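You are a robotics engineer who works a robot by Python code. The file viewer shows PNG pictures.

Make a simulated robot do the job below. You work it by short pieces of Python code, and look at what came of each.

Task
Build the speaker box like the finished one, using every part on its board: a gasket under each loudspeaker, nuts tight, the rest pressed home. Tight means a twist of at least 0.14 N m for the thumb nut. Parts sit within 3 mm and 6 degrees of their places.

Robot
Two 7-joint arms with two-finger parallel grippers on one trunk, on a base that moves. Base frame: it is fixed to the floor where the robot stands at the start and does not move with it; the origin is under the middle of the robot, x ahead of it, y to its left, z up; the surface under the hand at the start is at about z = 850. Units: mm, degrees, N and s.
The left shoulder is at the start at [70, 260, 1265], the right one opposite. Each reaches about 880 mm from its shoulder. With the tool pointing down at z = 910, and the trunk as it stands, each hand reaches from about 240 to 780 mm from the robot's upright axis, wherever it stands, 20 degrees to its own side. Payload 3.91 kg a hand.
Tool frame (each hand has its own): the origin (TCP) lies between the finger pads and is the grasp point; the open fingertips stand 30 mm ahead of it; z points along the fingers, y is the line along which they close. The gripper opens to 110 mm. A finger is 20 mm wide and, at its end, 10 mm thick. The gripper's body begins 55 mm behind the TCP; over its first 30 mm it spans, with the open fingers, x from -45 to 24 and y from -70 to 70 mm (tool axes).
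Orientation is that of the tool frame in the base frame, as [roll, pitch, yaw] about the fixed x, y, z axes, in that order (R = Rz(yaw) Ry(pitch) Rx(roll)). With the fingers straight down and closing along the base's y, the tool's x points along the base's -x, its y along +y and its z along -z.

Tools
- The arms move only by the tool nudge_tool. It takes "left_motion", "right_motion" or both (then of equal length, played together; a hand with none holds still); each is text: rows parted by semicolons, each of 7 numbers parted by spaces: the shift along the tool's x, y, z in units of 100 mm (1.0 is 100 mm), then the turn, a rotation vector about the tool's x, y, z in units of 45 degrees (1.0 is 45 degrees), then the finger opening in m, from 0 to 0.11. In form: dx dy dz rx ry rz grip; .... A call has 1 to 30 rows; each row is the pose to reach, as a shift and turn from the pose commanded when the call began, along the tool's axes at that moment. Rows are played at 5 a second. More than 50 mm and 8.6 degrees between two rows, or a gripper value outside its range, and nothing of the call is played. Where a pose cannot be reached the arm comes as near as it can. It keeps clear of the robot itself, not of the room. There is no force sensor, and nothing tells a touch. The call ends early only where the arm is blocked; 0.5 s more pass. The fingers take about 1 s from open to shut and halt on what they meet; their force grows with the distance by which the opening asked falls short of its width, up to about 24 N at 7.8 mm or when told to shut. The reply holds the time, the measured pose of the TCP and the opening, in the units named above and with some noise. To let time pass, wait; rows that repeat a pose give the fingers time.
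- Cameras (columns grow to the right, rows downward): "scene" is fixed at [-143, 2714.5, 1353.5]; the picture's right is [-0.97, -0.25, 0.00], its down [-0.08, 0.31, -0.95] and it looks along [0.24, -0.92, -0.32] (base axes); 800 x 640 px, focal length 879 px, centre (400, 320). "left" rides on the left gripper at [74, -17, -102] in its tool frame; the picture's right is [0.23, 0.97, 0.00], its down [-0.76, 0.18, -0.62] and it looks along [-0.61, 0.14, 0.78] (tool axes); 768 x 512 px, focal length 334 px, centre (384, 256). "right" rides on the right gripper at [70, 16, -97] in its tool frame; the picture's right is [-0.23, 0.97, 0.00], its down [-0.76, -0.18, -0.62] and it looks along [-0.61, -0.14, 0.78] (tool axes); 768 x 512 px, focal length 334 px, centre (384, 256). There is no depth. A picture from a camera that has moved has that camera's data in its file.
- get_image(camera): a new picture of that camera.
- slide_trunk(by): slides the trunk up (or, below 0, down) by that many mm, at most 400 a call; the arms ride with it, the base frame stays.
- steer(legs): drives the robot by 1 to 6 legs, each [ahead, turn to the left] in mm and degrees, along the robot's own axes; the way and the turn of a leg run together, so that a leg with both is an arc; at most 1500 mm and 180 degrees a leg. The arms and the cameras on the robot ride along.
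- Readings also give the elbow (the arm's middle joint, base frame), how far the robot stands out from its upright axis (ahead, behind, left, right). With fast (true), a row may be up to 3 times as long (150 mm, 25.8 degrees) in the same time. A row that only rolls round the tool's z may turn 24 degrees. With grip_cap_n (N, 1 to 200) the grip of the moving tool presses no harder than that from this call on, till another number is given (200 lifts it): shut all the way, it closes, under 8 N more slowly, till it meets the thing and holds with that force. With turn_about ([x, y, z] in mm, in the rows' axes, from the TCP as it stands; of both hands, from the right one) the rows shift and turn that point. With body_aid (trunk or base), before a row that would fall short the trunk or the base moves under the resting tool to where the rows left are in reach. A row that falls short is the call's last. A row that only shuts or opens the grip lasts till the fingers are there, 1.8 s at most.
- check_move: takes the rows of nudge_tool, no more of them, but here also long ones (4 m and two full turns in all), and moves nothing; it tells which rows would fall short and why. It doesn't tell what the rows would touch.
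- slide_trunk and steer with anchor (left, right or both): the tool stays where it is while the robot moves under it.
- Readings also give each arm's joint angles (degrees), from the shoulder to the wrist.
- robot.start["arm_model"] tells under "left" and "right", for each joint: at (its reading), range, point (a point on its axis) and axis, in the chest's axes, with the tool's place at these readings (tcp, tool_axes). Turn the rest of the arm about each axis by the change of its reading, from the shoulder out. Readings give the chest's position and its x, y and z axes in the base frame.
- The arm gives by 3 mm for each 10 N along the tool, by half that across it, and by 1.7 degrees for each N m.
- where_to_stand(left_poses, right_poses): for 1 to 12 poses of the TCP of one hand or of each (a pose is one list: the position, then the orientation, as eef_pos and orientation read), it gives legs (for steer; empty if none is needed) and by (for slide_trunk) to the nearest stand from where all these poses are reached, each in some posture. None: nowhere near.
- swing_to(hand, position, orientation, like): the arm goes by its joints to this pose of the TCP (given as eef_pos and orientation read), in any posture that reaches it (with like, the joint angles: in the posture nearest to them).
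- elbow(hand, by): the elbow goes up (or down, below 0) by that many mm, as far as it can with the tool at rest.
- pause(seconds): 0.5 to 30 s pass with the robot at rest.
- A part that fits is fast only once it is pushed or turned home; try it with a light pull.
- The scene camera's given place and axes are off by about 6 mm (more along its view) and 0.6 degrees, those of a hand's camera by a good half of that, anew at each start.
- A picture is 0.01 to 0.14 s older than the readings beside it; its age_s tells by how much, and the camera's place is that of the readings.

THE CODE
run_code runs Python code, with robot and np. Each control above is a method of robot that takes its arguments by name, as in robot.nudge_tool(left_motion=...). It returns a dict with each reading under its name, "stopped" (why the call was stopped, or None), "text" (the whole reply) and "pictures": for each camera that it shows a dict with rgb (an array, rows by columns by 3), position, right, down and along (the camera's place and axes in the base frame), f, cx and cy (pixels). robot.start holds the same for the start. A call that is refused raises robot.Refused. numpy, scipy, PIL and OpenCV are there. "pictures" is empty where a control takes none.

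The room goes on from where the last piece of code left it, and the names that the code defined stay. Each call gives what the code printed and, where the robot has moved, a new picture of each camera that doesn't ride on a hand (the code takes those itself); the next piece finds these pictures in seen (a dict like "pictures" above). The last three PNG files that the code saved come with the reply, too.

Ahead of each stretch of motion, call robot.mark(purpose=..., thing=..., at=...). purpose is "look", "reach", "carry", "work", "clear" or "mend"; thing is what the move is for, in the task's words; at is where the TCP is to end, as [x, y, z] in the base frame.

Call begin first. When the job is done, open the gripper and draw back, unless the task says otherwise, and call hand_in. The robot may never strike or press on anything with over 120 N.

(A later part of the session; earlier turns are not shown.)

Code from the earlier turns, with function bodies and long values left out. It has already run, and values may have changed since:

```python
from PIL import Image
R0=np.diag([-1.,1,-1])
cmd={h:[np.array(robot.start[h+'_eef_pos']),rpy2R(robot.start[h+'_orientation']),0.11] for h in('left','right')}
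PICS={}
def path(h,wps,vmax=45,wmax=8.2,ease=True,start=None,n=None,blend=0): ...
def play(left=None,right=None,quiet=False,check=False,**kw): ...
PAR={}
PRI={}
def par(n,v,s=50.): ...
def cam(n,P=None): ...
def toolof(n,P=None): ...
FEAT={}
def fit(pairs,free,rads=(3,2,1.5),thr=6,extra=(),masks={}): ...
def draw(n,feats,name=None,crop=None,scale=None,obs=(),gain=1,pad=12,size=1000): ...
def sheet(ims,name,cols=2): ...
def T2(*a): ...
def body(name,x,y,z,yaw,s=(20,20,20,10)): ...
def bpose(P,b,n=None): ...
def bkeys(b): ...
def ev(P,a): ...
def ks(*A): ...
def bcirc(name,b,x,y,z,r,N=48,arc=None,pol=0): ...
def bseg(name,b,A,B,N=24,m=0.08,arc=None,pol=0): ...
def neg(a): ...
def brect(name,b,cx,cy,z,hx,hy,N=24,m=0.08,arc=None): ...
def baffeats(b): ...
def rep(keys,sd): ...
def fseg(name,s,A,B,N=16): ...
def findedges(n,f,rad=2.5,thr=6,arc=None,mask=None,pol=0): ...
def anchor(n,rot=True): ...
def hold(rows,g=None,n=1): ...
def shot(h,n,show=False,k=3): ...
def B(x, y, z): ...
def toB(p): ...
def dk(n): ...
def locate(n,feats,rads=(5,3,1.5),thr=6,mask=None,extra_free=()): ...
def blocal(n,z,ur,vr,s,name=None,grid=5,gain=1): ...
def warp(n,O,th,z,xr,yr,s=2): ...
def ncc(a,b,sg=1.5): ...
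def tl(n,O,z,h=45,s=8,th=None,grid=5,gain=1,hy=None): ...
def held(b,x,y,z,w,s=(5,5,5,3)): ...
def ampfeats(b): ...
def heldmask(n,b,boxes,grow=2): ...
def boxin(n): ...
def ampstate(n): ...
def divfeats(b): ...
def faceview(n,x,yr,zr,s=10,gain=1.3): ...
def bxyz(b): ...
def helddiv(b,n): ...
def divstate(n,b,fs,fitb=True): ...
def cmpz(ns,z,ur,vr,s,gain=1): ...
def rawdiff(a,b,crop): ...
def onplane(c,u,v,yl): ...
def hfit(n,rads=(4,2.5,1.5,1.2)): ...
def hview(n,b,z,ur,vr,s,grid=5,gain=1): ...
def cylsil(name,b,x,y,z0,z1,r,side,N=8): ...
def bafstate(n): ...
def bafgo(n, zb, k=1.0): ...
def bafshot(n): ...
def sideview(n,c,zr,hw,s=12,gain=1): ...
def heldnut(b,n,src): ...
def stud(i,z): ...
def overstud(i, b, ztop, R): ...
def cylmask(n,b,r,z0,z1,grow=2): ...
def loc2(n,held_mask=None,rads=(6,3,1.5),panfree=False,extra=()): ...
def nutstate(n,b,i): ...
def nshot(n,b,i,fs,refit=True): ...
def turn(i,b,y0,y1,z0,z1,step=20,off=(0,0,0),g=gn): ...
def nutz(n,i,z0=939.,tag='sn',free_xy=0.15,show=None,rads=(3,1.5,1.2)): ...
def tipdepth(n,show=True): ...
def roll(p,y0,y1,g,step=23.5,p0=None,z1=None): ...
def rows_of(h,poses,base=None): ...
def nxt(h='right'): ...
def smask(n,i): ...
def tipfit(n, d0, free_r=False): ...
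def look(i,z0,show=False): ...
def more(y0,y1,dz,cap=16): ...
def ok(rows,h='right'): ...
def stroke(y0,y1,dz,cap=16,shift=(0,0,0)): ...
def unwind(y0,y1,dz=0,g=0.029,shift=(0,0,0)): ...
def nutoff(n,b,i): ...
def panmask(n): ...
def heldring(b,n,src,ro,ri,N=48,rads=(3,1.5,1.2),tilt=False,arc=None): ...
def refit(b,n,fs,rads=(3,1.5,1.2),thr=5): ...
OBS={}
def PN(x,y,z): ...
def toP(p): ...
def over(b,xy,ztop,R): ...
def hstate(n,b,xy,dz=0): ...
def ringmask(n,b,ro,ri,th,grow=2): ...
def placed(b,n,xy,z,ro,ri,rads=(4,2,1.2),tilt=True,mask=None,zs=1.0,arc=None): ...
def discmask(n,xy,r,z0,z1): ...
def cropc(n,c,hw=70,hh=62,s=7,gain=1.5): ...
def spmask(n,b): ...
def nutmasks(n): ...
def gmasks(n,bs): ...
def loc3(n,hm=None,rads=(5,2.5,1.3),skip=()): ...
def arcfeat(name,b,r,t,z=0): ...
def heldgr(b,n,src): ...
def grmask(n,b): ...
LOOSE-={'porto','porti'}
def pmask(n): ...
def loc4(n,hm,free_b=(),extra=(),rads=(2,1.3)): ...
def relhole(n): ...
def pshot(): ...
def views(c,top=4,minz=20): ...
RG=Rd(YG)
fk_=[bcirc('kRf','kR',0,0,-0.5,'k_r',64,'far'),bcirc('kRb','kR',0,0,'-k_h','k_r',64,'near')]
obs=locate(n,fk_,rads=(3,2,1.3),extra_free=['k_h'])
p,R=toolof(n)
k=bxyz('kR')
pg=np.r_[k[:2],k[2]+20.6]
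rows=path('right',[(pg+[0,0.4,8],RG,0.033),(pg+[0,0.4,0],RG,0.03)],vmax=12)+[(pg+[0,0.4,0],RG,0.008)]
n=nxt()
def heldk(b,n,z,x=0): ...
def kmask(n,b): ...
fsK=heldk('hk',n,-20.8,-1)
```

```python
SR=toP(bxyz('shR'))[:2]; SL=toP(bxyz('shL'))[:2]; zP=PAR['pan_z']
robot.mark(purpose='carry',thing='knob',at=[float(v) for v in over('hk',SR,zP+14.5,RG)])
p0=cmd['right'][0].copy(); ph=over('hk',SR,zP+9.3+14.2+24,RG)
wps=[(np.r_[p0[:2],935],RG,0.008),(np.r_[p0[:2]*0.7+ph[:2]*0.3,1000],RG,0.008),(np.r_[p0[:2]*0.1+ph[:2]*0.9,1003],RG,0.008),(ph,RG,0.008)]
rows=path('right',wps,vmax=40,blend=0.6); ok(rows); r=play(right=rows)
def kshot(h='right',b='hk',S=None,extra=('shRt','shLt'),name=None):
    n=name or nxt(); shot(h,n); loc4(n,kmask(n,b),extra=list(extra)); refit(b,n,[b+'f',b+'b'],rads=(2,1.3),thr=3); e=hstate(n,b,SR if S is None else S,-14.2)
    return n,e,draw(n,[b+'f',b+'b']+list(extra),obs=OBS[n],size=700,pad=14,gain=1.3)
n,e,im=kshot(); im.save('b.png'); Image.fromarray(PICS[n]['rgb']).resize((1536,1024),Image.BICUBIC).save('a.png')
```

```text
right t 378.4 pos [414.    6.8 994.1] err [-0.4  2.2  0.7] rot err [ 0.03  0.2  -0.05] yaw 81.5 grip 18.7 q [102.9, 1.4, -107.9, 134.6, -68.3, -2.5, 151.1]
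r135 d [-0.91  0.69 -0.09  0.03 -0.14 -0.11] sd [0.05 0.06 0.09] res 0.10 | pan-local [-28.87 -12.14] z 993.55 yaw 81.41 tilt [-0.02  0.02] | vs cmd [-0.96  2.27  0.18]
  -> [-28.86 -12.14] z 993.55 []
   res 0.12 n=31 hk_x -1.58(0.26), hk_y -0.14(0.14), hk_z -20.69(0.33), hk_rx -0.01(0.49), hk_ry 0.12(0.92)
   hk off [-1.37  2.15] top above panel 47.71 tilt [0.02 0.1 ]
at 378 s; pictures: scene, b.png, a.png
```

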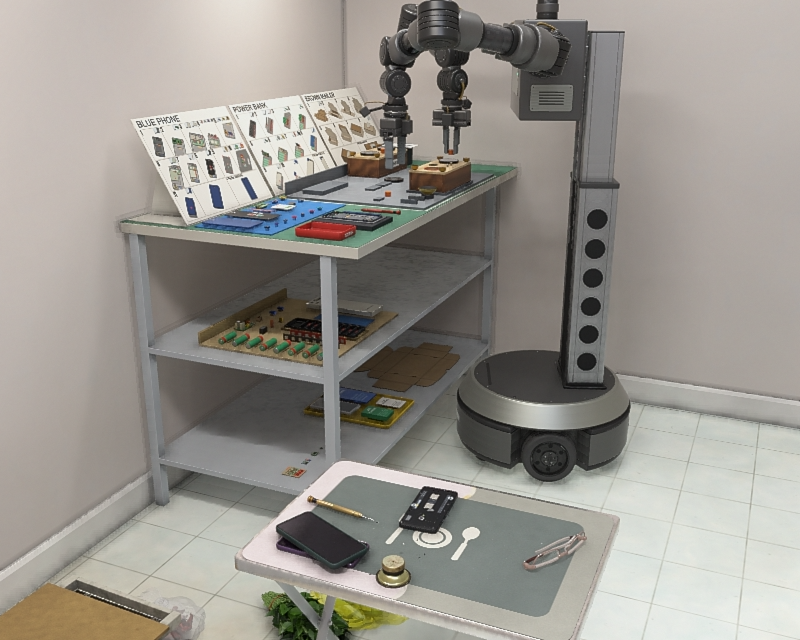

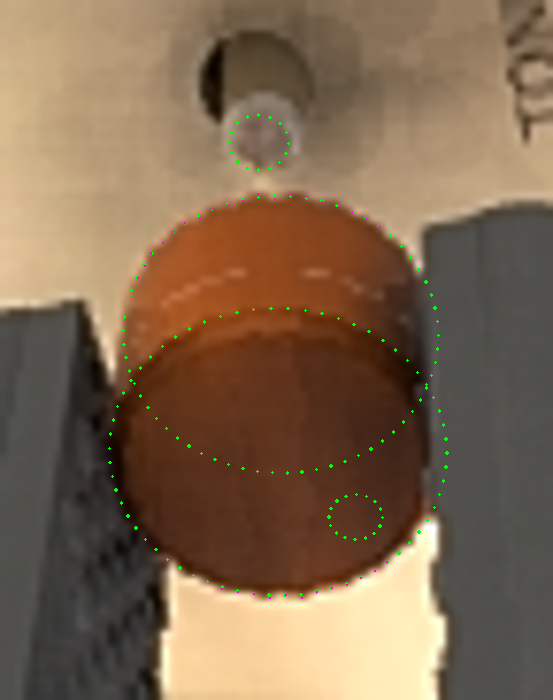

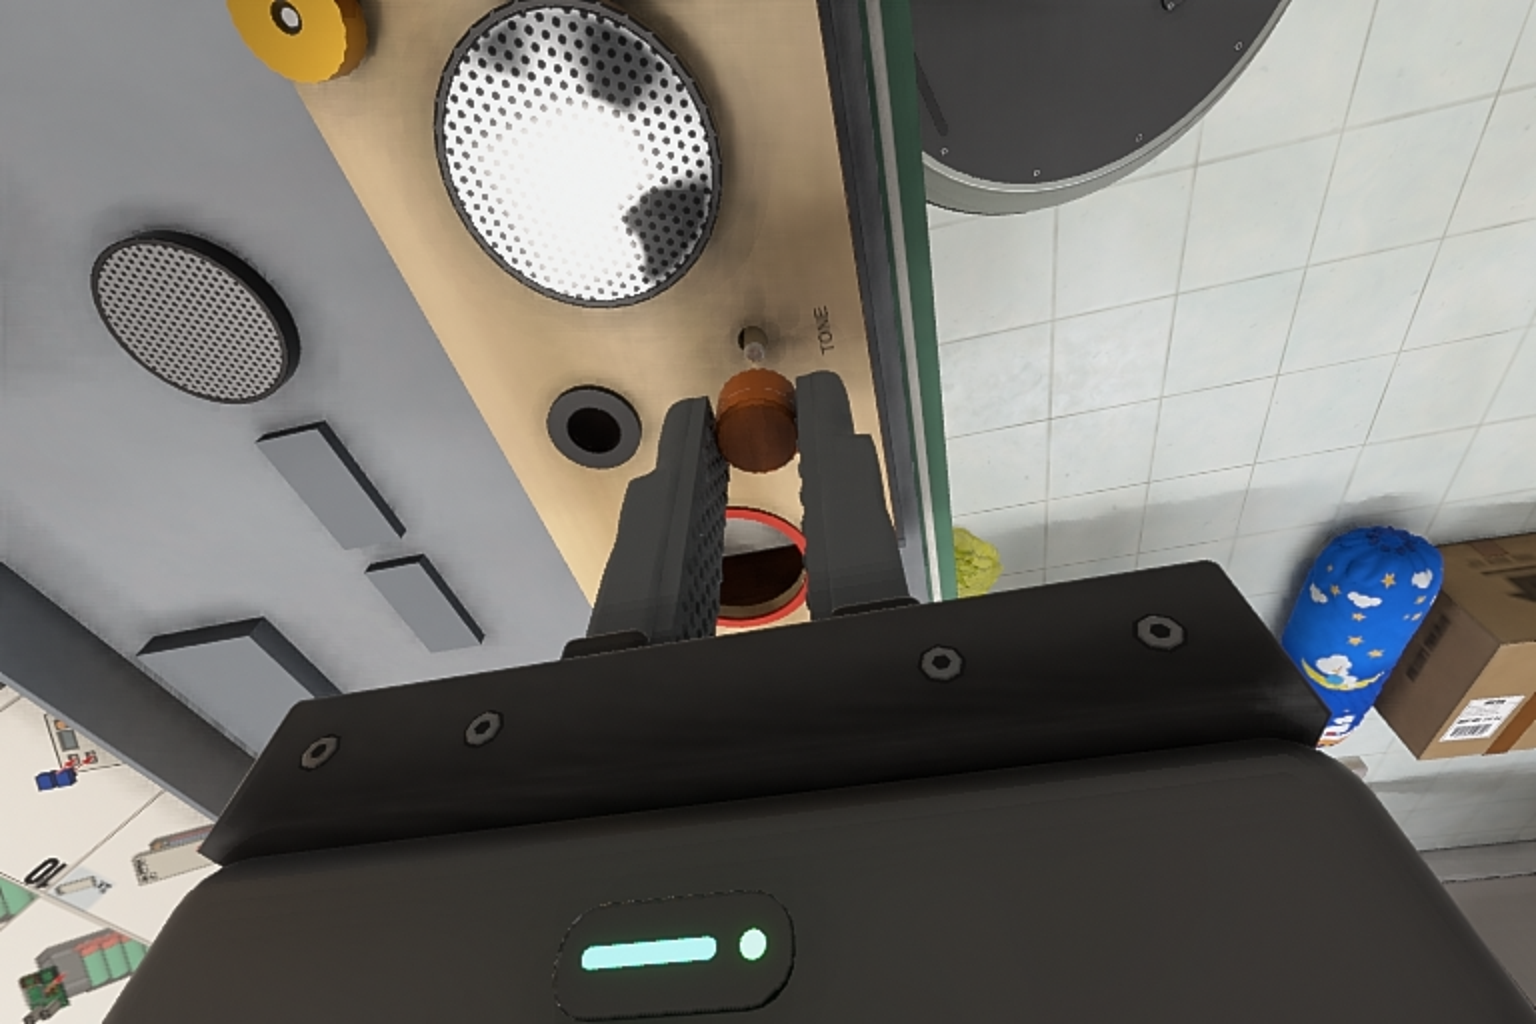

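```python
anchor(n,rot=False)
p2=over('hk',SR,zP+9.3+14.2+2.5,RG)
rows=path('right',[(p2+[0,0,8],RG,0.008),(p2,RG,0.008)],vmax=12); r=play(right=rows)
n,e,im=kshot(); im.save('b.png')
```

```text
anchor right [-0.96  2.27  0.17] [ 0.02  0.02 -0.14]
right t 379.6 pos [415.3   4.2 971.7] err [ 0.9 -0.3 -0.1] rot err [ 0.03  0.2  -0.05] yaw 81.5 grip 18.7 q [100.3, 1.1, -111.1, 133.2, -67.5, -6.2, 149.4]
r136 d [-1.26  0.87 -0.19  0.07 -0.09 -0.09] sd [0.04 0.05 0.07] res 0.11 | pan-local [-27.28 -14.56] z 971.28 yaw 81.44 tilt [-0.1   0.04] | vs cmd [ 0.19 -0.28 -0.55]
  -> [-27.28 -14.57] z 971.25 []
   res 0.15 n=31 hk_x -1.59(0.29), hk_y -0.22(0.20), hk_z -20.72(0.36), hk_rx -0.04(0.49), hk_ry 0.10(0.95)
   hk off [ 0.25 -0.27] top above panel 25.40 tilt [0.06 0.05]
at 380 s; pictures: scene, b.png
```

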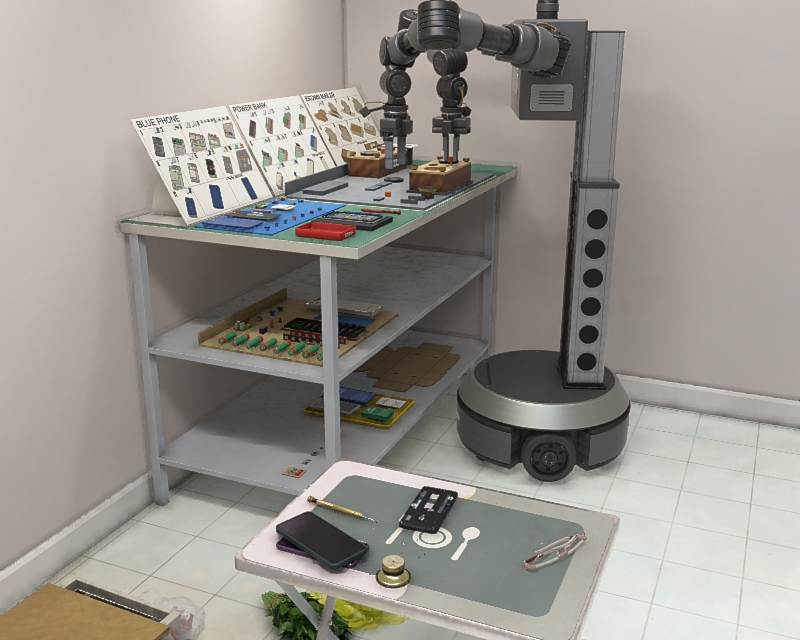

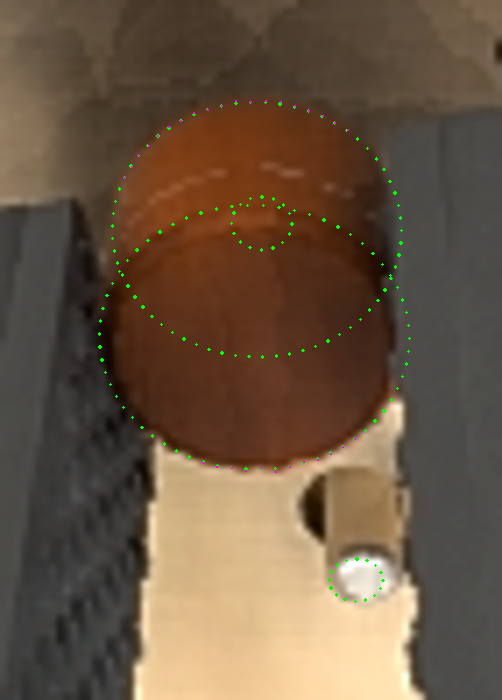

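```python
anchor(n,rot=False)
p3=cmd['right'][0]+[0,0,-(25.4-16.0)]
rows=[(cmd['right'][0]+[0,0,-3],RG,0.008),(cmd['right'][0]+[0,0,-6.5],RG,0.008),(p3,RG,0.008)]; r=play(right=rows)
n,e,im=kshot(); im.save('b.png')
```

```text
anchor right [ 0.18 -0.29 -0.58] [ 0.05  0.09 -0.12]
right t 380.5 pos [416.    3.9 962.6] err [ 1.4 -0.3  0.7] rot err [ 0.14  0.28 -0.05] yaw 81.5 grip 18.7 q [99.0, 1.0, -111.9, 132.6, -67.5, -7.5, 148.8]
r137 d [-2.01  0.17 -0.11  0.03 -0.15 -0.03] sd [0.04 0.04 0.07] res 0.14 | pan-local [-27.45 -14.52] z 962.78 yaw 81.47 tilt [-0.14  0.15] | vs cmd [-0.15  0.08  0.92]
  -> [-27.45 -14.54] z 962.73 []
   res 0.16 n=31 hk_x -1.59(0.29), hk_y -0.20(0.19), hk_z -20.72(0.36), hk_rx -0.05(0.49), hk_ry 0.14(0.94)
   hk off [ 0.04 -0.16] top above panel 16.87 tilt [ 0.09 -0.04]
at 380 s; pictures: scene, b.png
```

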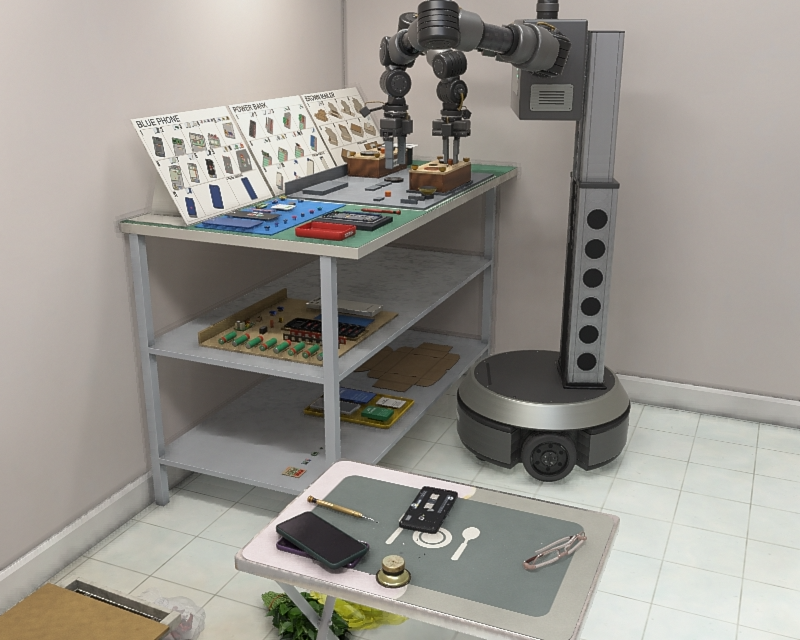

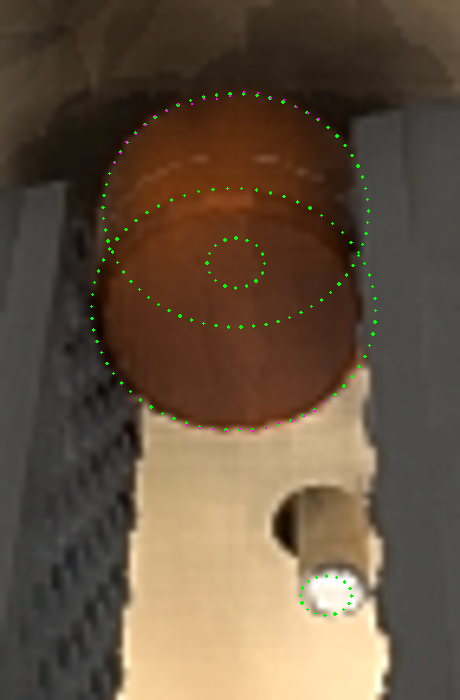

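```python
robot.mark(purpose='work',thing='knob',at=[float(v) for v in over('hk',SR,zP+14.5,RG)])
pk=cmd['right'][0].copy()   # top would be 16.0 here
rows=[(pk+[0,0,-3],RG,0.008),(pk+[0,0,-6],RG,0.008),(pk+[0,0,-8],RG,0.008)]; r=play(right=rows)
n,e,im=kshot(); im.save('b.png')
```

```text
right t 381.3 pos [414.5   4.9 960.1] err [-0.1  0.7  6.2] rot err [ 0.03  0.2  -0.05] yaw 81.5 grip 18.9 q [98.5, 0.9, -112.2, 132.2, -67.6, -7.8, 148.5]
r138 d [-1.05  0.17  0.37  0.02 -0.23 -0.06] sd [0.04 0.04 0.07] res 0.13 | pan-local [-27.92 -14.19] z 960.35 yaw 81.43 tilt [0.02 0.01] | vs cmd [-0.58  0.47  6.5 ]
  -> [-27.92 -14.2 ] z 960.32 []
   res 0.15 n=32 hk_x -1.57(0.30), hk_y -0.24(0.19), hk_z -20.75(0.37), hk_rx -0.05(0.49), hk_ry 0.03(0.95)
   hk off [-0.29  0.13] top above panel 14.42 tilt [-0.07  0.  ]
at 381 s; pictures: scene, b.png
```

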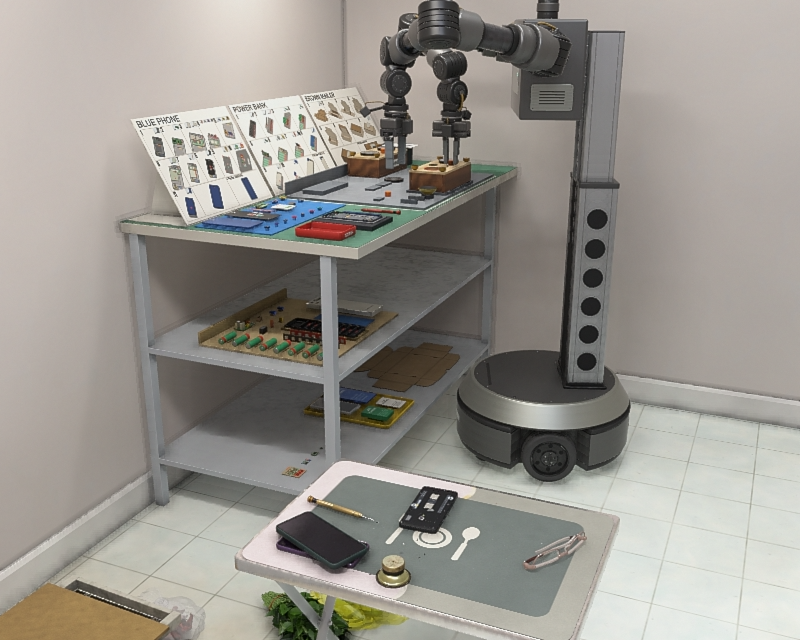

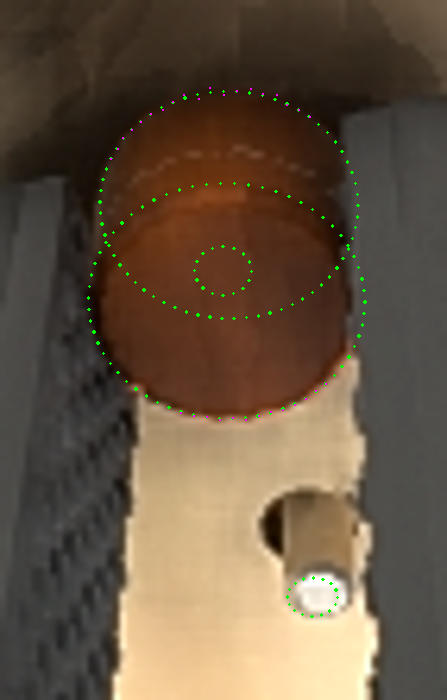

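```python
pu=pk+[0,0,-1.8]
r=play(right=[(pu+[0,0,-3],RG,0.008),(pu,RG,0.008)],quiet=True)
r=play(right=[(pu,RG,0.008),(pu+[0,0,2],RG,0.008),(pu+[0,0,4.2],RG,0.008)],grip_cap_n=2)
PRI['hk_z']=(-23,3)
n,e,im=kshot(); im.save('b.png')
```

```text
right t 382.9 pos [415.2   5.  964. ] err [ 0.6  0.8 -0.3] rot err [-0.18  0.13 -0.05] yaw 81.5 grip 19.5 q [99.2, 0.8, -111.6, 132.6, -67.8, -7.2, 149.1]
r139 d [-0.79  0.02  0.71  0.09 -0.19 -0.07] sd [0.04 0.04 0.07] res 0.12 | pan-local [-27.5  -13.97] z 964.49 yaw 81.43 tilt [ 0.05 -0.03] | vs cmd [-0.12  0.63  0.24]
  -> [-27.5  -13.97] z 964.47 []
   res 0.15 n=32 hk_x -1.76(0.48), hk_y -0.18(0.20), hk_z -20.26(0.67), hk_rx -0.03(0.49), hk_ry 0.02(0.97)
   hk off [0.09 0.16] top above panel 19.07 tilt [-0.08  0.03]
at 383 s; pictures: scene, b.png
```

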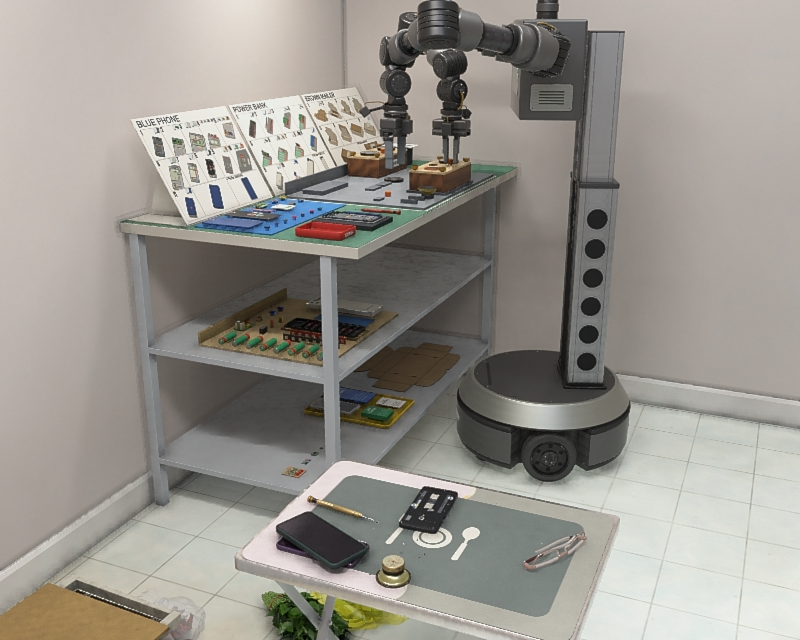

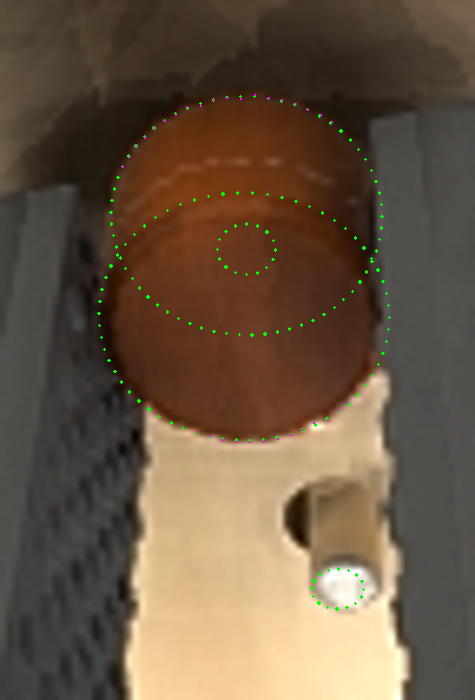

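```python
robot.mark(purpose='work',thing='knob',at=[float(v) for v in over('hk',SR,zP+14.5,RG)])
PAR['hk_z']=-20.7; PRI['hk_z']=(-20.7,0.4)
pc=cmd['right'][0].copy()
r=play(right=[(pc+[0,0,1.5],RG,0.008),(pc+[0,0,5.5],RG,0.008),(pc+[0,0,8],RG,0.008)],grip_cap_n=200)
n,e,im=kshot(); im.save('b.png')
```

```text
right t 383.8 pos [416.1   6.2 973.5] err [1.5 2.  1.2] rot err [-0.1   0.01 -0.05] yaw 81.5 grip 19.0 q [100.4, 1.0, -110.7, 133.1, -67.9, -5.8, 149.5]
r140 d [-1.17 -0.03 -0.69  0.11 -0.12 -0.08] sd [0.04 0.05 0.08] res 0.10 | pan-local [-26.44 -13.34] z 972.62 yaw 81.40 tilt [0.1  0.01] | vs cmd [1.02 1.09 0.36]
  -> [-26.44 -13.35] z 972.61 []
   res 0.21 n=32 hk_x -1.59(0.28), hk_y -0.28(0.20), hk_z -20.61(0.36), hk_rx -0.03(0.49), hk_ry -0.02(0.95)
   hk off [1.27 0.98] top above panel 26.86 tilt [-0.14 -0.03]
at 384 s; pictures: scene, b.png
```

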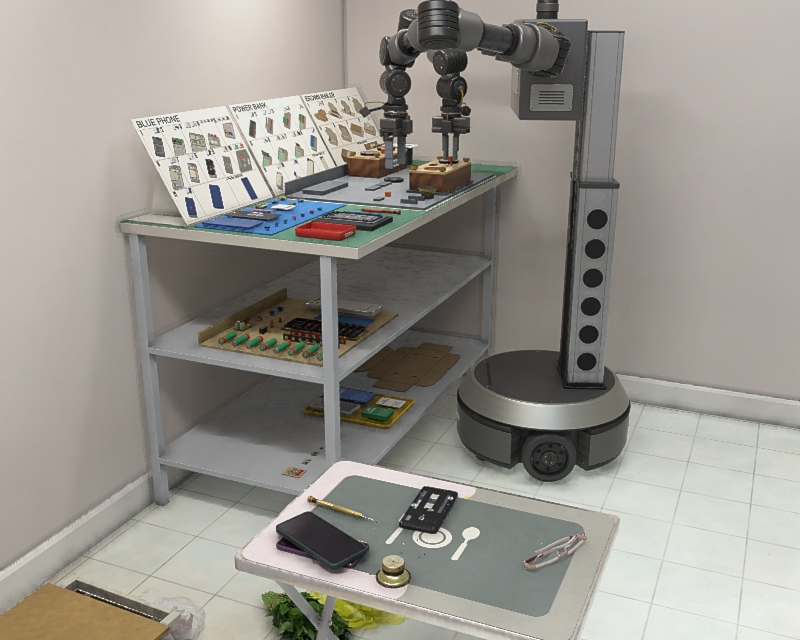

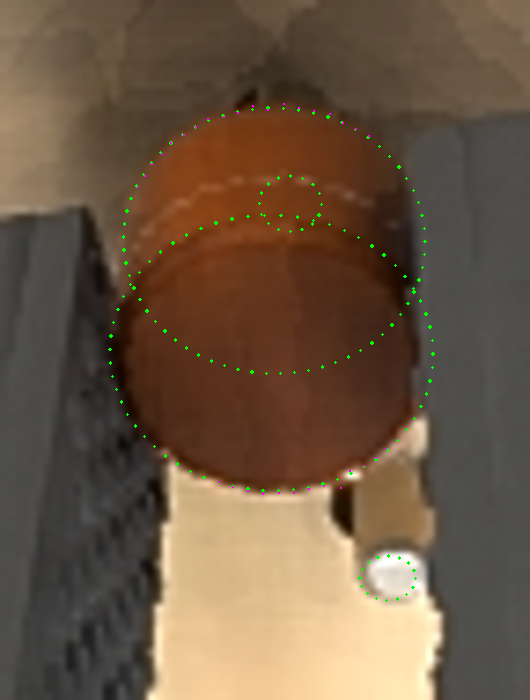

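```python
pc=cmd['right'][0].copy()
r=play(right=[(pc+[-0.4,-0.3,-1.5],RG,0.008),(pc+[-0.4,-0.3,-3.2],RG,0.008)])
n,e,im=kshot(); im.save('b.png')
```

```text
right t 384.5 pos [415.8   5.3 969.7] err [1.6 1.4 0.6] rot err [-0.18  0.13 -0.05] yaw 81.5 grip 19.0 q [99.9, 1.0, -111.0, 133.0, -67.9, -6.3, 149.4]
r141 d [-1.65 -0.55  0.62  0.09 -0.15 -0.08] sd [0.04 0.05 0.08] res 0.13 | pan-local [-27.42 -14.16] z 970.37 yaw 81.45 tilt [ 0.04 -0.08] | vs cmd [0.32 0.73 1.32]
  -> [-27.43 -14.17] z 970.35 []
   res 0.16 n=32 hk_x -1.53(0.29), hk_y -0.26(0.20), hk_z -20.62(0.37), hk_rx -0.04(0.49), hk_ry 0.02(0.96)
   hk off [0.24 0.16] top above panel 24.60 tilt [-0.08  0.08]
at 385 s; pictures: scene, b.png
```

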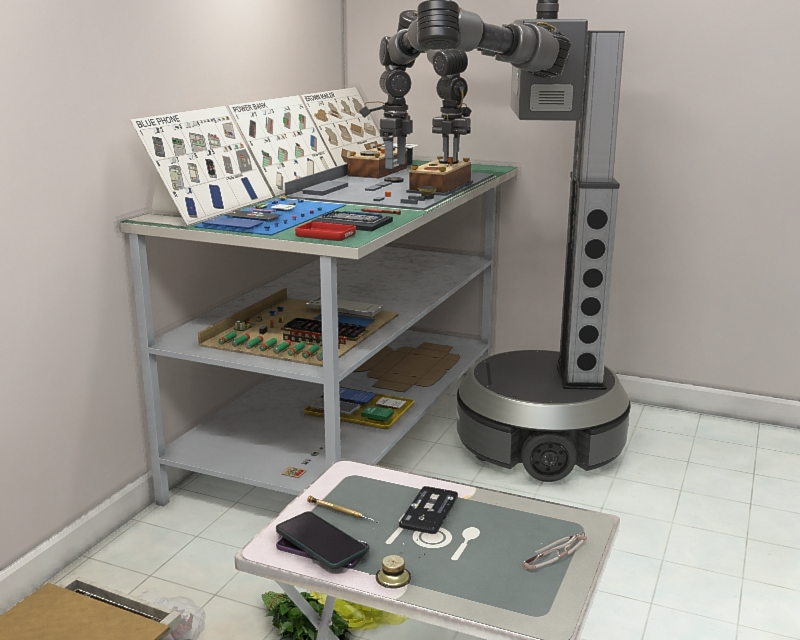

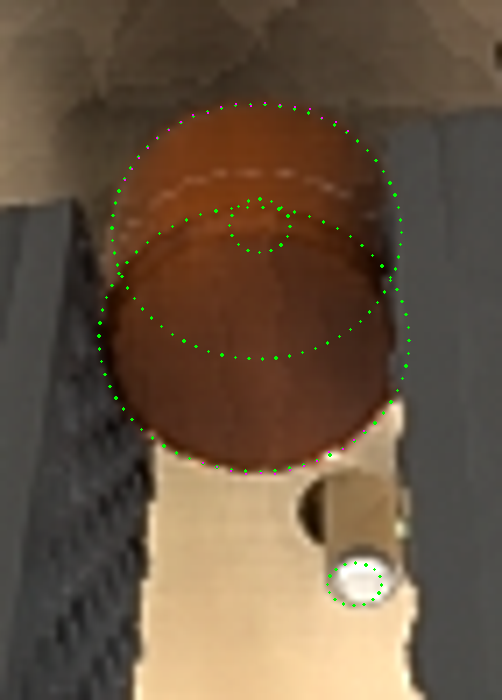

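```python
pc=cmd['right'][0].copy()+[0.1,0.1,0]
rows=[(np.r_[pc[:2],z],RG,0.008) for z in (966,962,958,954.5,951.8)]
r=play(right=rows)
n,e,im=kshot(); im.save('b.png')
```

```text
right t 385.9 pos [414.7   4.7 958.7] err [0.4 0.7 6.9] rot err [-0.1   0.01 -0.05] yaw 81.5 grip 18.9 q [98.1, 0.7, -112.2, 132.1, -68.1, -8.3, 148.7]
r142 d [-0.85 -0.12 -0.05  0.11 -0.15 -0.09] sd [0.04 0.04 0.07] res 0.17 | pan-local [-27.97 -14.18] z 958.21 yaw 81.44 tilt [ 0.15 -0.02] | vs cmd [-0.32  0.69  6.41]
  -> [-27.97 -14.2 ] z 958.19 []
   res 0.37 n=32 hk_x -0.34(0.31), hk_y -0.54(0.21), hk_z -20.47(0.38), hk_rx -0.15(0.49), hk_ry 0.18(0.97)
   hk off [0.06 1.33] top above panel 12.58 tilt [-0.28  0.18]
at 386 s; pictures: scene, b.png
```

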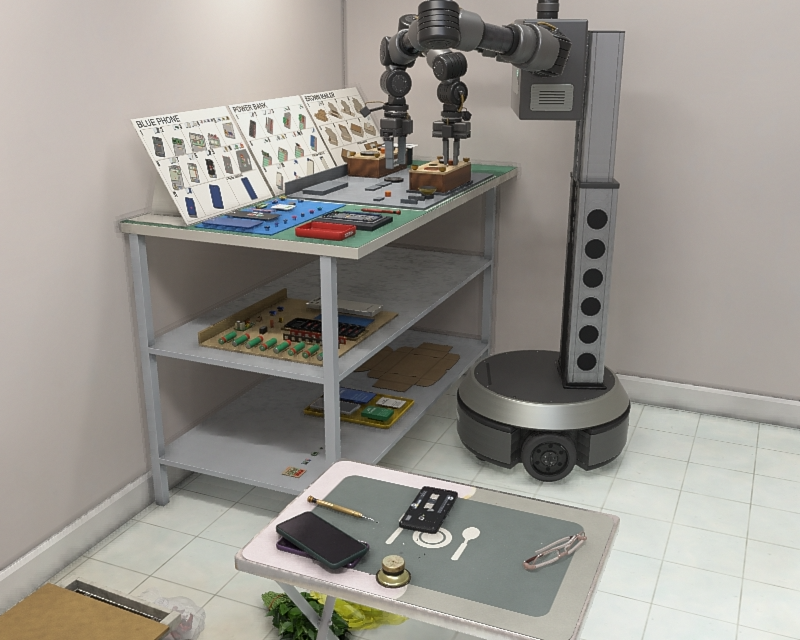

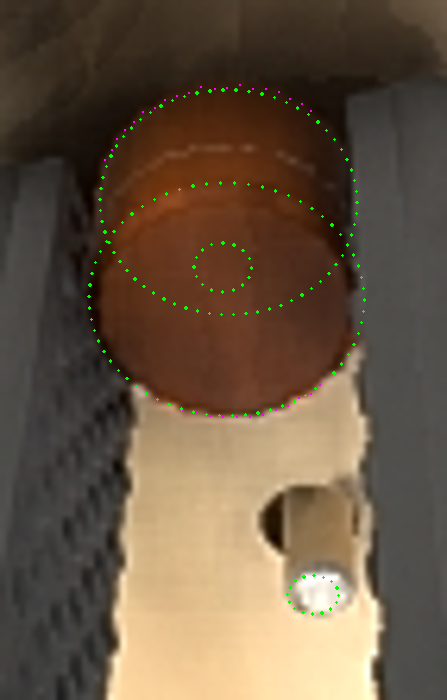

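```python
pu=np.r_[pc[:2],957.3]
r=play(right=[(pu+[0,0,-2.5],RG,0.008),(pu,RG,0.008)],quiet=True)
r=play(right=[(pu,RG,0.008)]*3,grip_cap_n=2)
def kfit(n,b,S,top=14.5):
    s=PN(S[0],S[1],zP+top); body(b,*s,0,s=(0.3,0.3,3,1))
    fs=[bcirc(b+'f',b,0,0,-0.5,'k_r',64,'far'),bcirc(b+'b',b,0,0,'-k_h','k_r',64,'near')]
    o4,sd=fit([(n,f) for f in fs],[b+'_x',b+'_y',b+'_z'],rads=(3,2,1.3),thr=3); print('   ',b,n,'off',np.round(toP(bxyz(b))-np.r_[S,0],2),'res %.2f'%np.median(np.abs(np.concatenate([o['r'] for o in o4]))),[len(o['r']) for o in o4]); return draw(n,fs,obs=o4,size=500,pad=12,gain=1.3)
n=nxt(); shot('right',n); loc4(n,kmask(n,'hk')|discmask(n,SR,11,zP,zP+16),extra=['shLt'])
ims=[kfit(n_,'pkR',SR) for n_ in ('r138','r142',n)]
r=play(right=[(pu+[0,0,2],RG,0.008),(pu+[0,0,4.4],RG,0.008)])
n=nxt(); shot('right',n); loc4(n,kmask(n,'hk')|discmask(n,SR,11,zP,zP+16),extra=['shLt']); ims.append(kfit(n,'pkR',SR)); sheet(ims,'b.png',4)
```

```text
right t 387.1 pos [414.8   4.8 958.6] err [0.5 0.8 1.3] rot err [-0.18  0.13 -0.05] yaw 81.5 grip 19.3 q [98.1, 0.7, -112.1, 132.1, -68.1, -8.0, 148.7]
r143 d [-0.99  0.19 -0.63  0.07 -0.11 -0.06] sd [0.04 0.04 0.07] res 0.11 | pan-local [-27.9  -14.05] z 957.87 yaw 81.46 tilt [-0.04 -0.1 ] | vs cmd [-0.23  0.81  0.57]
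  -> [-27.9  -14.07] z 957.85 []
    pkR r138 off [-0.18  0.07 14.5 ] res 0.19 [12, 19]
    pkR r142 off [-0.17  0.07 14.5 ] res 0.22 [12, 19]
    pkR r143 off [-0.21  0.06 14.68] res 0.18 [13, 19]
right t 388.0 pos [414.9   4.6 960.9] err [ 0.6  0.6 -0.8] rot err [-0.08  0.11 -0.05] yaw 81.5 grip 19.4 q [98.5, 0.9, -111.7, 132.4, -68.1, -7.7, 148.9]
r144 d [-0.94  0.33  0.67  0.07 -0.15 -0.04] sd [0.04 0.04 0.07] res 0.12 | pan-local [-27.61 -14.45] z 961.13 yaw 81.47 tilt [ 0.03 -0.  ] | vs cmd [-0.    0.37 -0.57]
  -> [-27.61 -14.46] z 961.11 []
    pkR r144 off [ 0.01 -0.14 18.07] res 0.18 [13, 19]
at 388 s; pictures: scene, b.png
```

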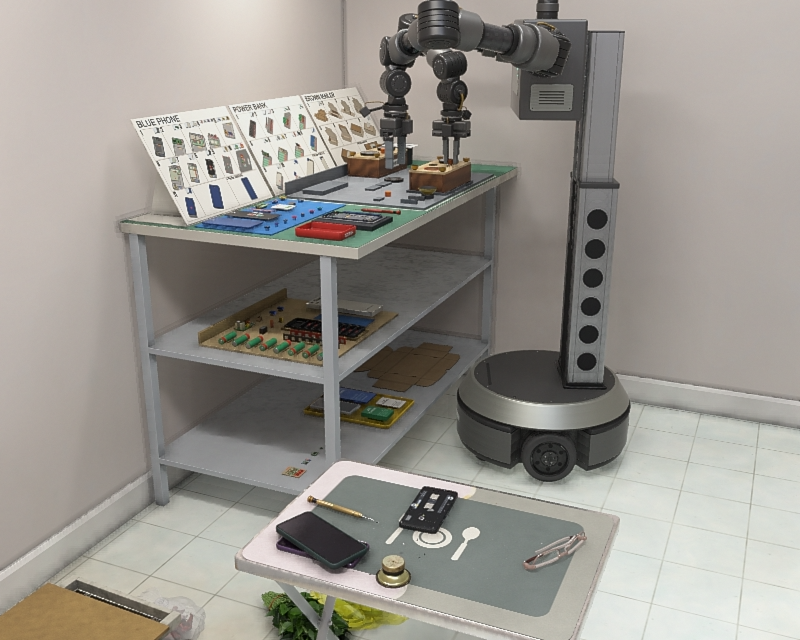

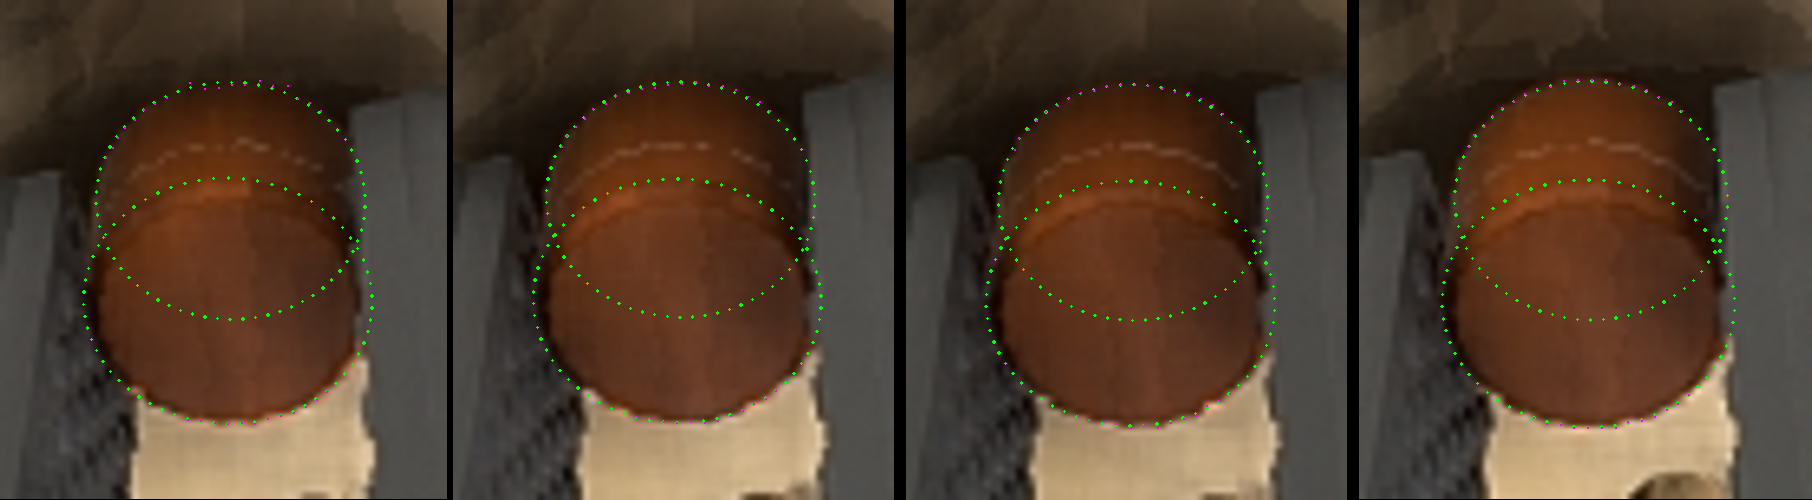

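```python
print([f for f in FEAT if 'fin_x' in FEAT[f]['keys']])
print({k:round(PAR[k],2) for k in ['fn_z','fk_z','fg_z','fp_z','fg_b','fin_z','pan_z','box_z'] if k in PAR})
for n_ in ['r1','r2','r3','r59','r57','r58','r4']:
    c=cam(n_); print(n_,np.round(toB(c['position'])),np.round([PAR[k] for k in dk(n_)],2))
```

```text
['fine0', 'fine1', 'fine2', 'fine3', 'fn0o', 'fn0i', 'fn1o', 'fn1i', 'fn2o', 'fn2i', 'fn3o', 'fn3i', 'fk1', 'fk-1', 'fg1', 'fg-1', 'fgb1', 'fgb-1', 'fpo', 'fpi']
{'fn_z': np.float64(12.96), 'fk_z': np.float64(14.53), 'fg_z': np.float64(8.37), 'fp_z': np.float64(2.47), 'fg_b': np.float64(0.64), 'fin_z': np.float64(925.35), 'pan_z': np.float64(925.14), 'box_z': np.float64(918.53)}
r1 [ -71. -200. 1280.] [ 0.61  0.13 -0.13 -0.03 -0.03 -0.02]
r2 [  61. -135. 1195.] [ 0.14  0.5  -0.13  0.   -0.01  0.07]
r3 [ 204. -124. 1090.] [ 0.13 -0.19 -0.05  0.01  0.    0.02]
r59 [  84.   -1. 1102.] [-1.37  0.67  0.59 -0.06 -0.26 -0.06]
r57 [ 145. -147.  999.] [-0.22  0.55  1.46  0.15  0.01 -0.09]
r58 [ 141. -146.  999.] [-0.45  0.99  0.07  0.04 -0.15  0.03]
r4 [ 202. -126. 1005.] [-0.18 -0.64 -0.34  0.02 -0.04  0.02]
at 388 s; pictures: none, as the robot has not moved
```

```python
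o,R=bpose(PAR,'fin'); ims=[]
def kmodel(b,c,views_,free_r=True,sz=2):
    body(b,*c,0,s=(2,2,sz,1)); par(b+'R',9.82,0.5); par(b+'H',14,1.5)
    fs=[bcirc(b+'f',b,0,0,-0.5,b+'R',64,'far'),bcirc(b+'b',b,0,0,'-'+b+'H',b+'R',64,'near')]
    o4,sd=fit([(n_,f) for n_ in views_ for f in fs],[b+'_x',b+'_y',b+'_z',b+'R',b+'H'],rads=(3,2,1.3),thr=4)
    print(b,'xyz',np.round(bxyz(b),2),'R %.2f H %.2f'%(PAR[b+'R'],PAR[b+'H']),'sd',{k[len(b):]:round(v,2) for k,v in sd.items()},'res %.2f'%np.median(np.abs(np.concatenate([o_['r'] for o_ in o4]))),[len(o_['r']) for o_ in o4])
    return [draw(n_,fs,obs=o4,size=400,pad=6) for n_ in views_]
for s_,nm in((1,'FV'),(-1,'FT')):
    ims+=kmodel(nm,o+R@[-27.3,15.95*s_,14.5],['r3','r59','r1'])
    print('   rel fin',np.round(R.T@(bxyz(nm)-o),2))
sheet(ims,'a.png',3)
ims=kmodel('QR',bxyz('kR'),['r133','r57','r22','r3'])+kmodel('QL',bxyz('kL'),['l10','l8','l5','r73'])
sheet(ims,'b.png',4)
```

```text
FV xyz [ 690.96 -198.13  941.95] R 9.72 H 14.17 sd {'_x': np.float64(0.09), '_y': np.float64(0.09), '_z': np.float64(0.24), 'R': np.float64(0.05), 'H': np.float64(0.22)} res 0.22 [35, 31, 15, 18, 34, 32]
   rel fin [-27.7   16.39  16.59]
FT xyz [ 686.73 -230.05  940.76] R 9.82 H 14.06 sd {'_x': np.float64(0.18), '_y': np.float64(0.26), '_z': np.float64(0.44), 'R': np.float64(0.07), 'H': np.float64(0.3)} res 0.18 [35, 31, 34, 32]
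   rel fin [-27.14 -15.81  15.41]
QR xyz [ 563.88 -279.19  870.85] R 9.81 H 14.57 sd {'_x': np.float64(0.02), '_y': np.float64(0.04), '_z': np.float64(0.07), 'R': np.float64(0.04), 'H': np.float64(0.13)} res 0.16 [35, 31, 35, 31, 34, 32, 34, 32]
QL xyz [562.61 204.03 871.65] R 9.85 H 14.03 sd {'_x': np.float64(0.05), '_y': np.float64(0.04), '_z': np.float64(0.12), 'R': np.float64(0.05), 'H': np.float64(0.22)} res 0.20 [35, 31, 35, 31, 4, 19, 35, 31]
at 388 s; pictures: a.png, b.png
```

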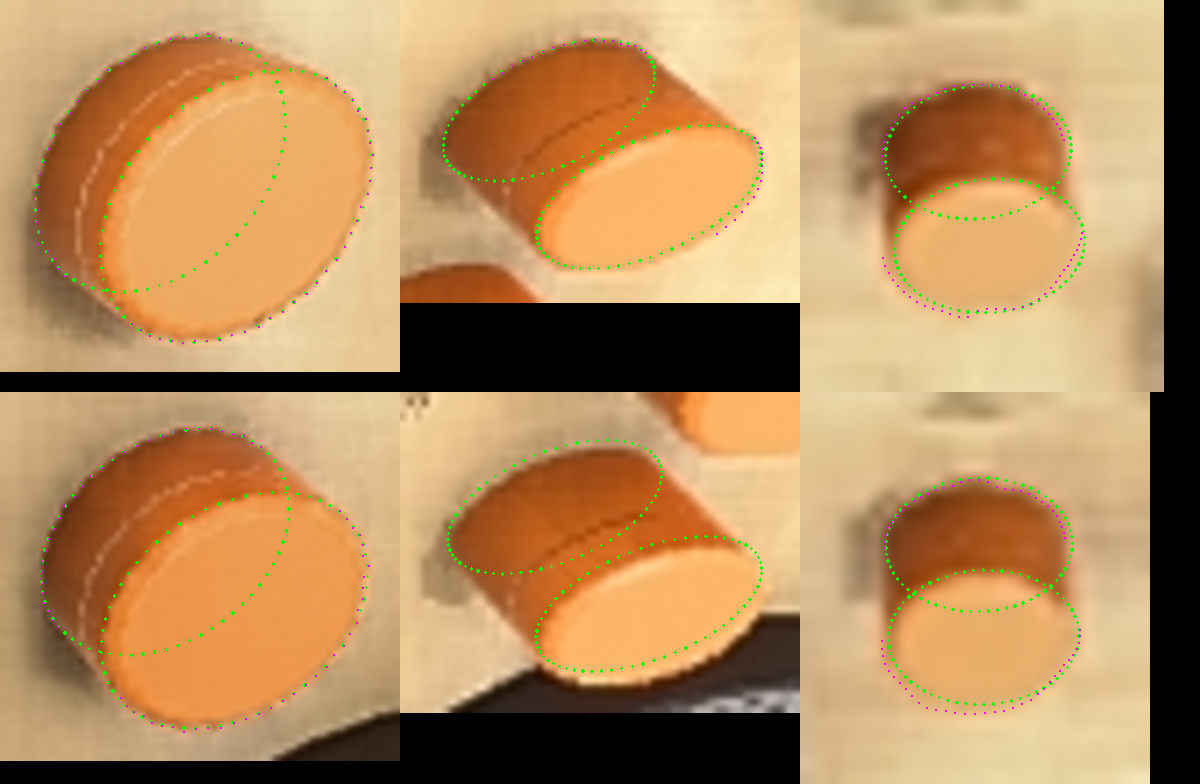

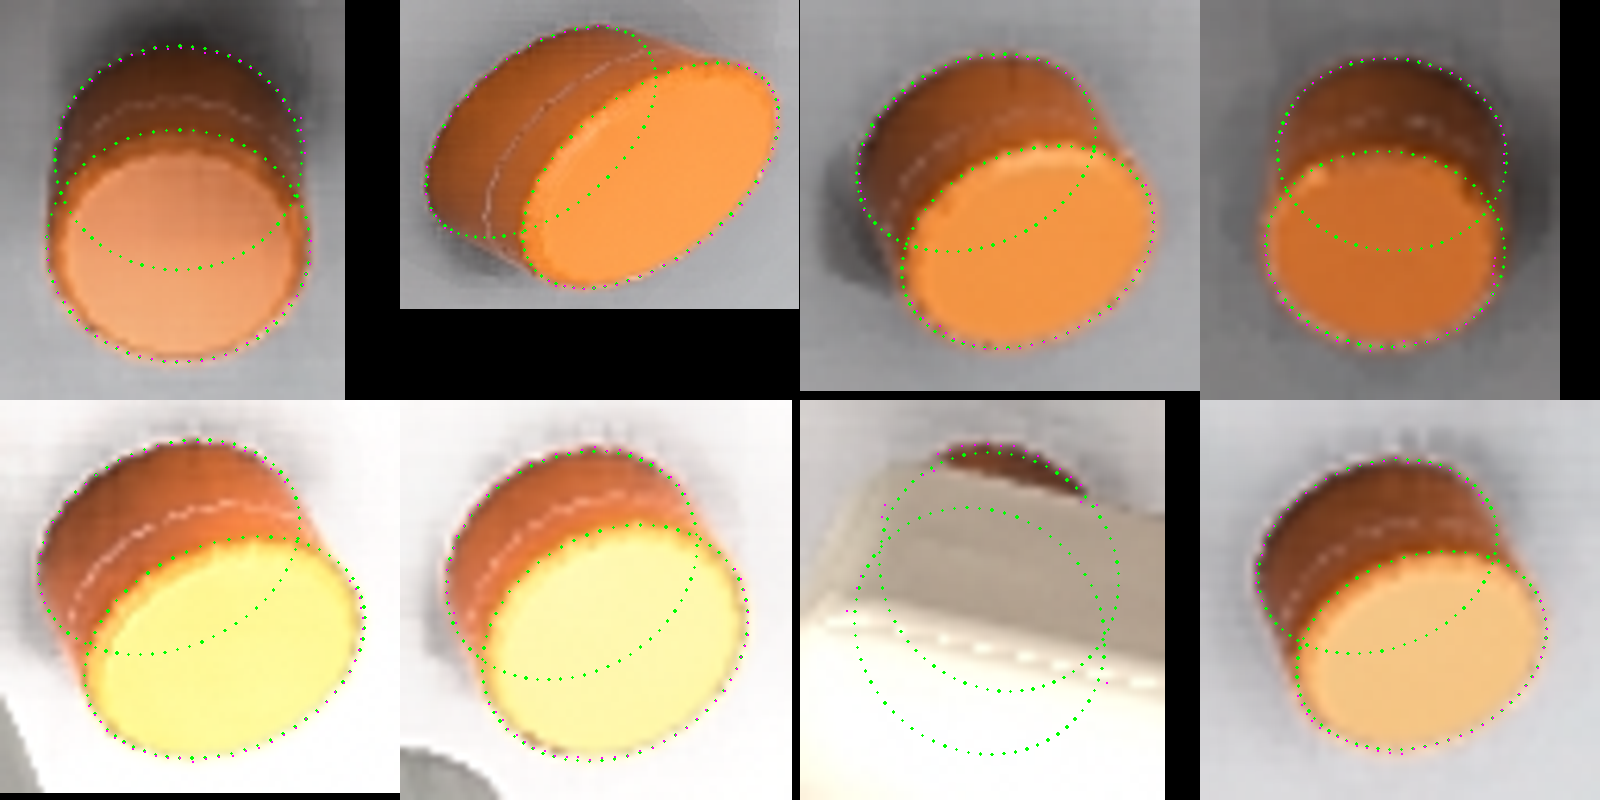

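```python
c=bxyz('shR')+[0,0,-4]; V=views(c,14); print(V)
ims=[cropc(n_,bxyz('shR')+[0,0,-4],20,20,11,1.2) for n_ in ['r132','r131','r130']]+[cropc(n_,bxyz('shL')+[0,0,-4],20,20,11,1.2) for n_ in ['r132','r131','r141']]
sheet(ims,'a.png',3)
ims=[cropc(n_,bxyz('QR')+[0,0,-6],hw,hw,int(220/hw),1.1) for n_,hw in [('r57',44),('r58',44),('r22',22),('r23',22),('r133',27),('r4',22)]]
sheet(ims,'b.png',3)
print([(v[0],v[1]) for v in views(bxyz('shR')+[0,0,-30],30)])
```

```text
[(96, 'r14', array([222., 162.])), (98, 'r7', array([230., 165.])), (98, 'r10', array([230., 163.])), (98, 'r12', array([231., 165.])), (100, 'r8', array([231., 166.])), (100, 'r13', array([234., 164.])), (101, 'r6', array([235., 156.])), (102, 'r9', array([237., 160.])), (102, 'r11', array([239., 157.])), (116, 'r5', array([249., 143.])), (127, 'l12', array([425., 254.])), (129, 'l13', array([424., 250.])), (133, 'l11', array([423., 240.])), (140, 'l18', array([318., 285.]))]
[(119, 'r14'), (120, 'r12'), (121, 'r7'), (121, 'r10'), (122, 'r8'), (122, 'r13'), (124, 'r6'), (125, 'r9'), (125, 'r11'), (139, 'r5'), (148, 'l12'), (151, 'l13'), (155, 'l11'), (159, 'l18'), (160, 'l20'), (163, 'l19'), (164, 'l21'), (169, 'r21'), (171, 'r19'), (171, 'r20'), (173, 'r128'), (173, 'r129'), (174, 'l26'), (174, 'r127'), (175, 'r130'), (176, 'l33'), (176, 'r126'), (176, 'r131'), (176, 'r132'), (179, 'r142')]
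at 388 s; pictures: a.png, b.png
```

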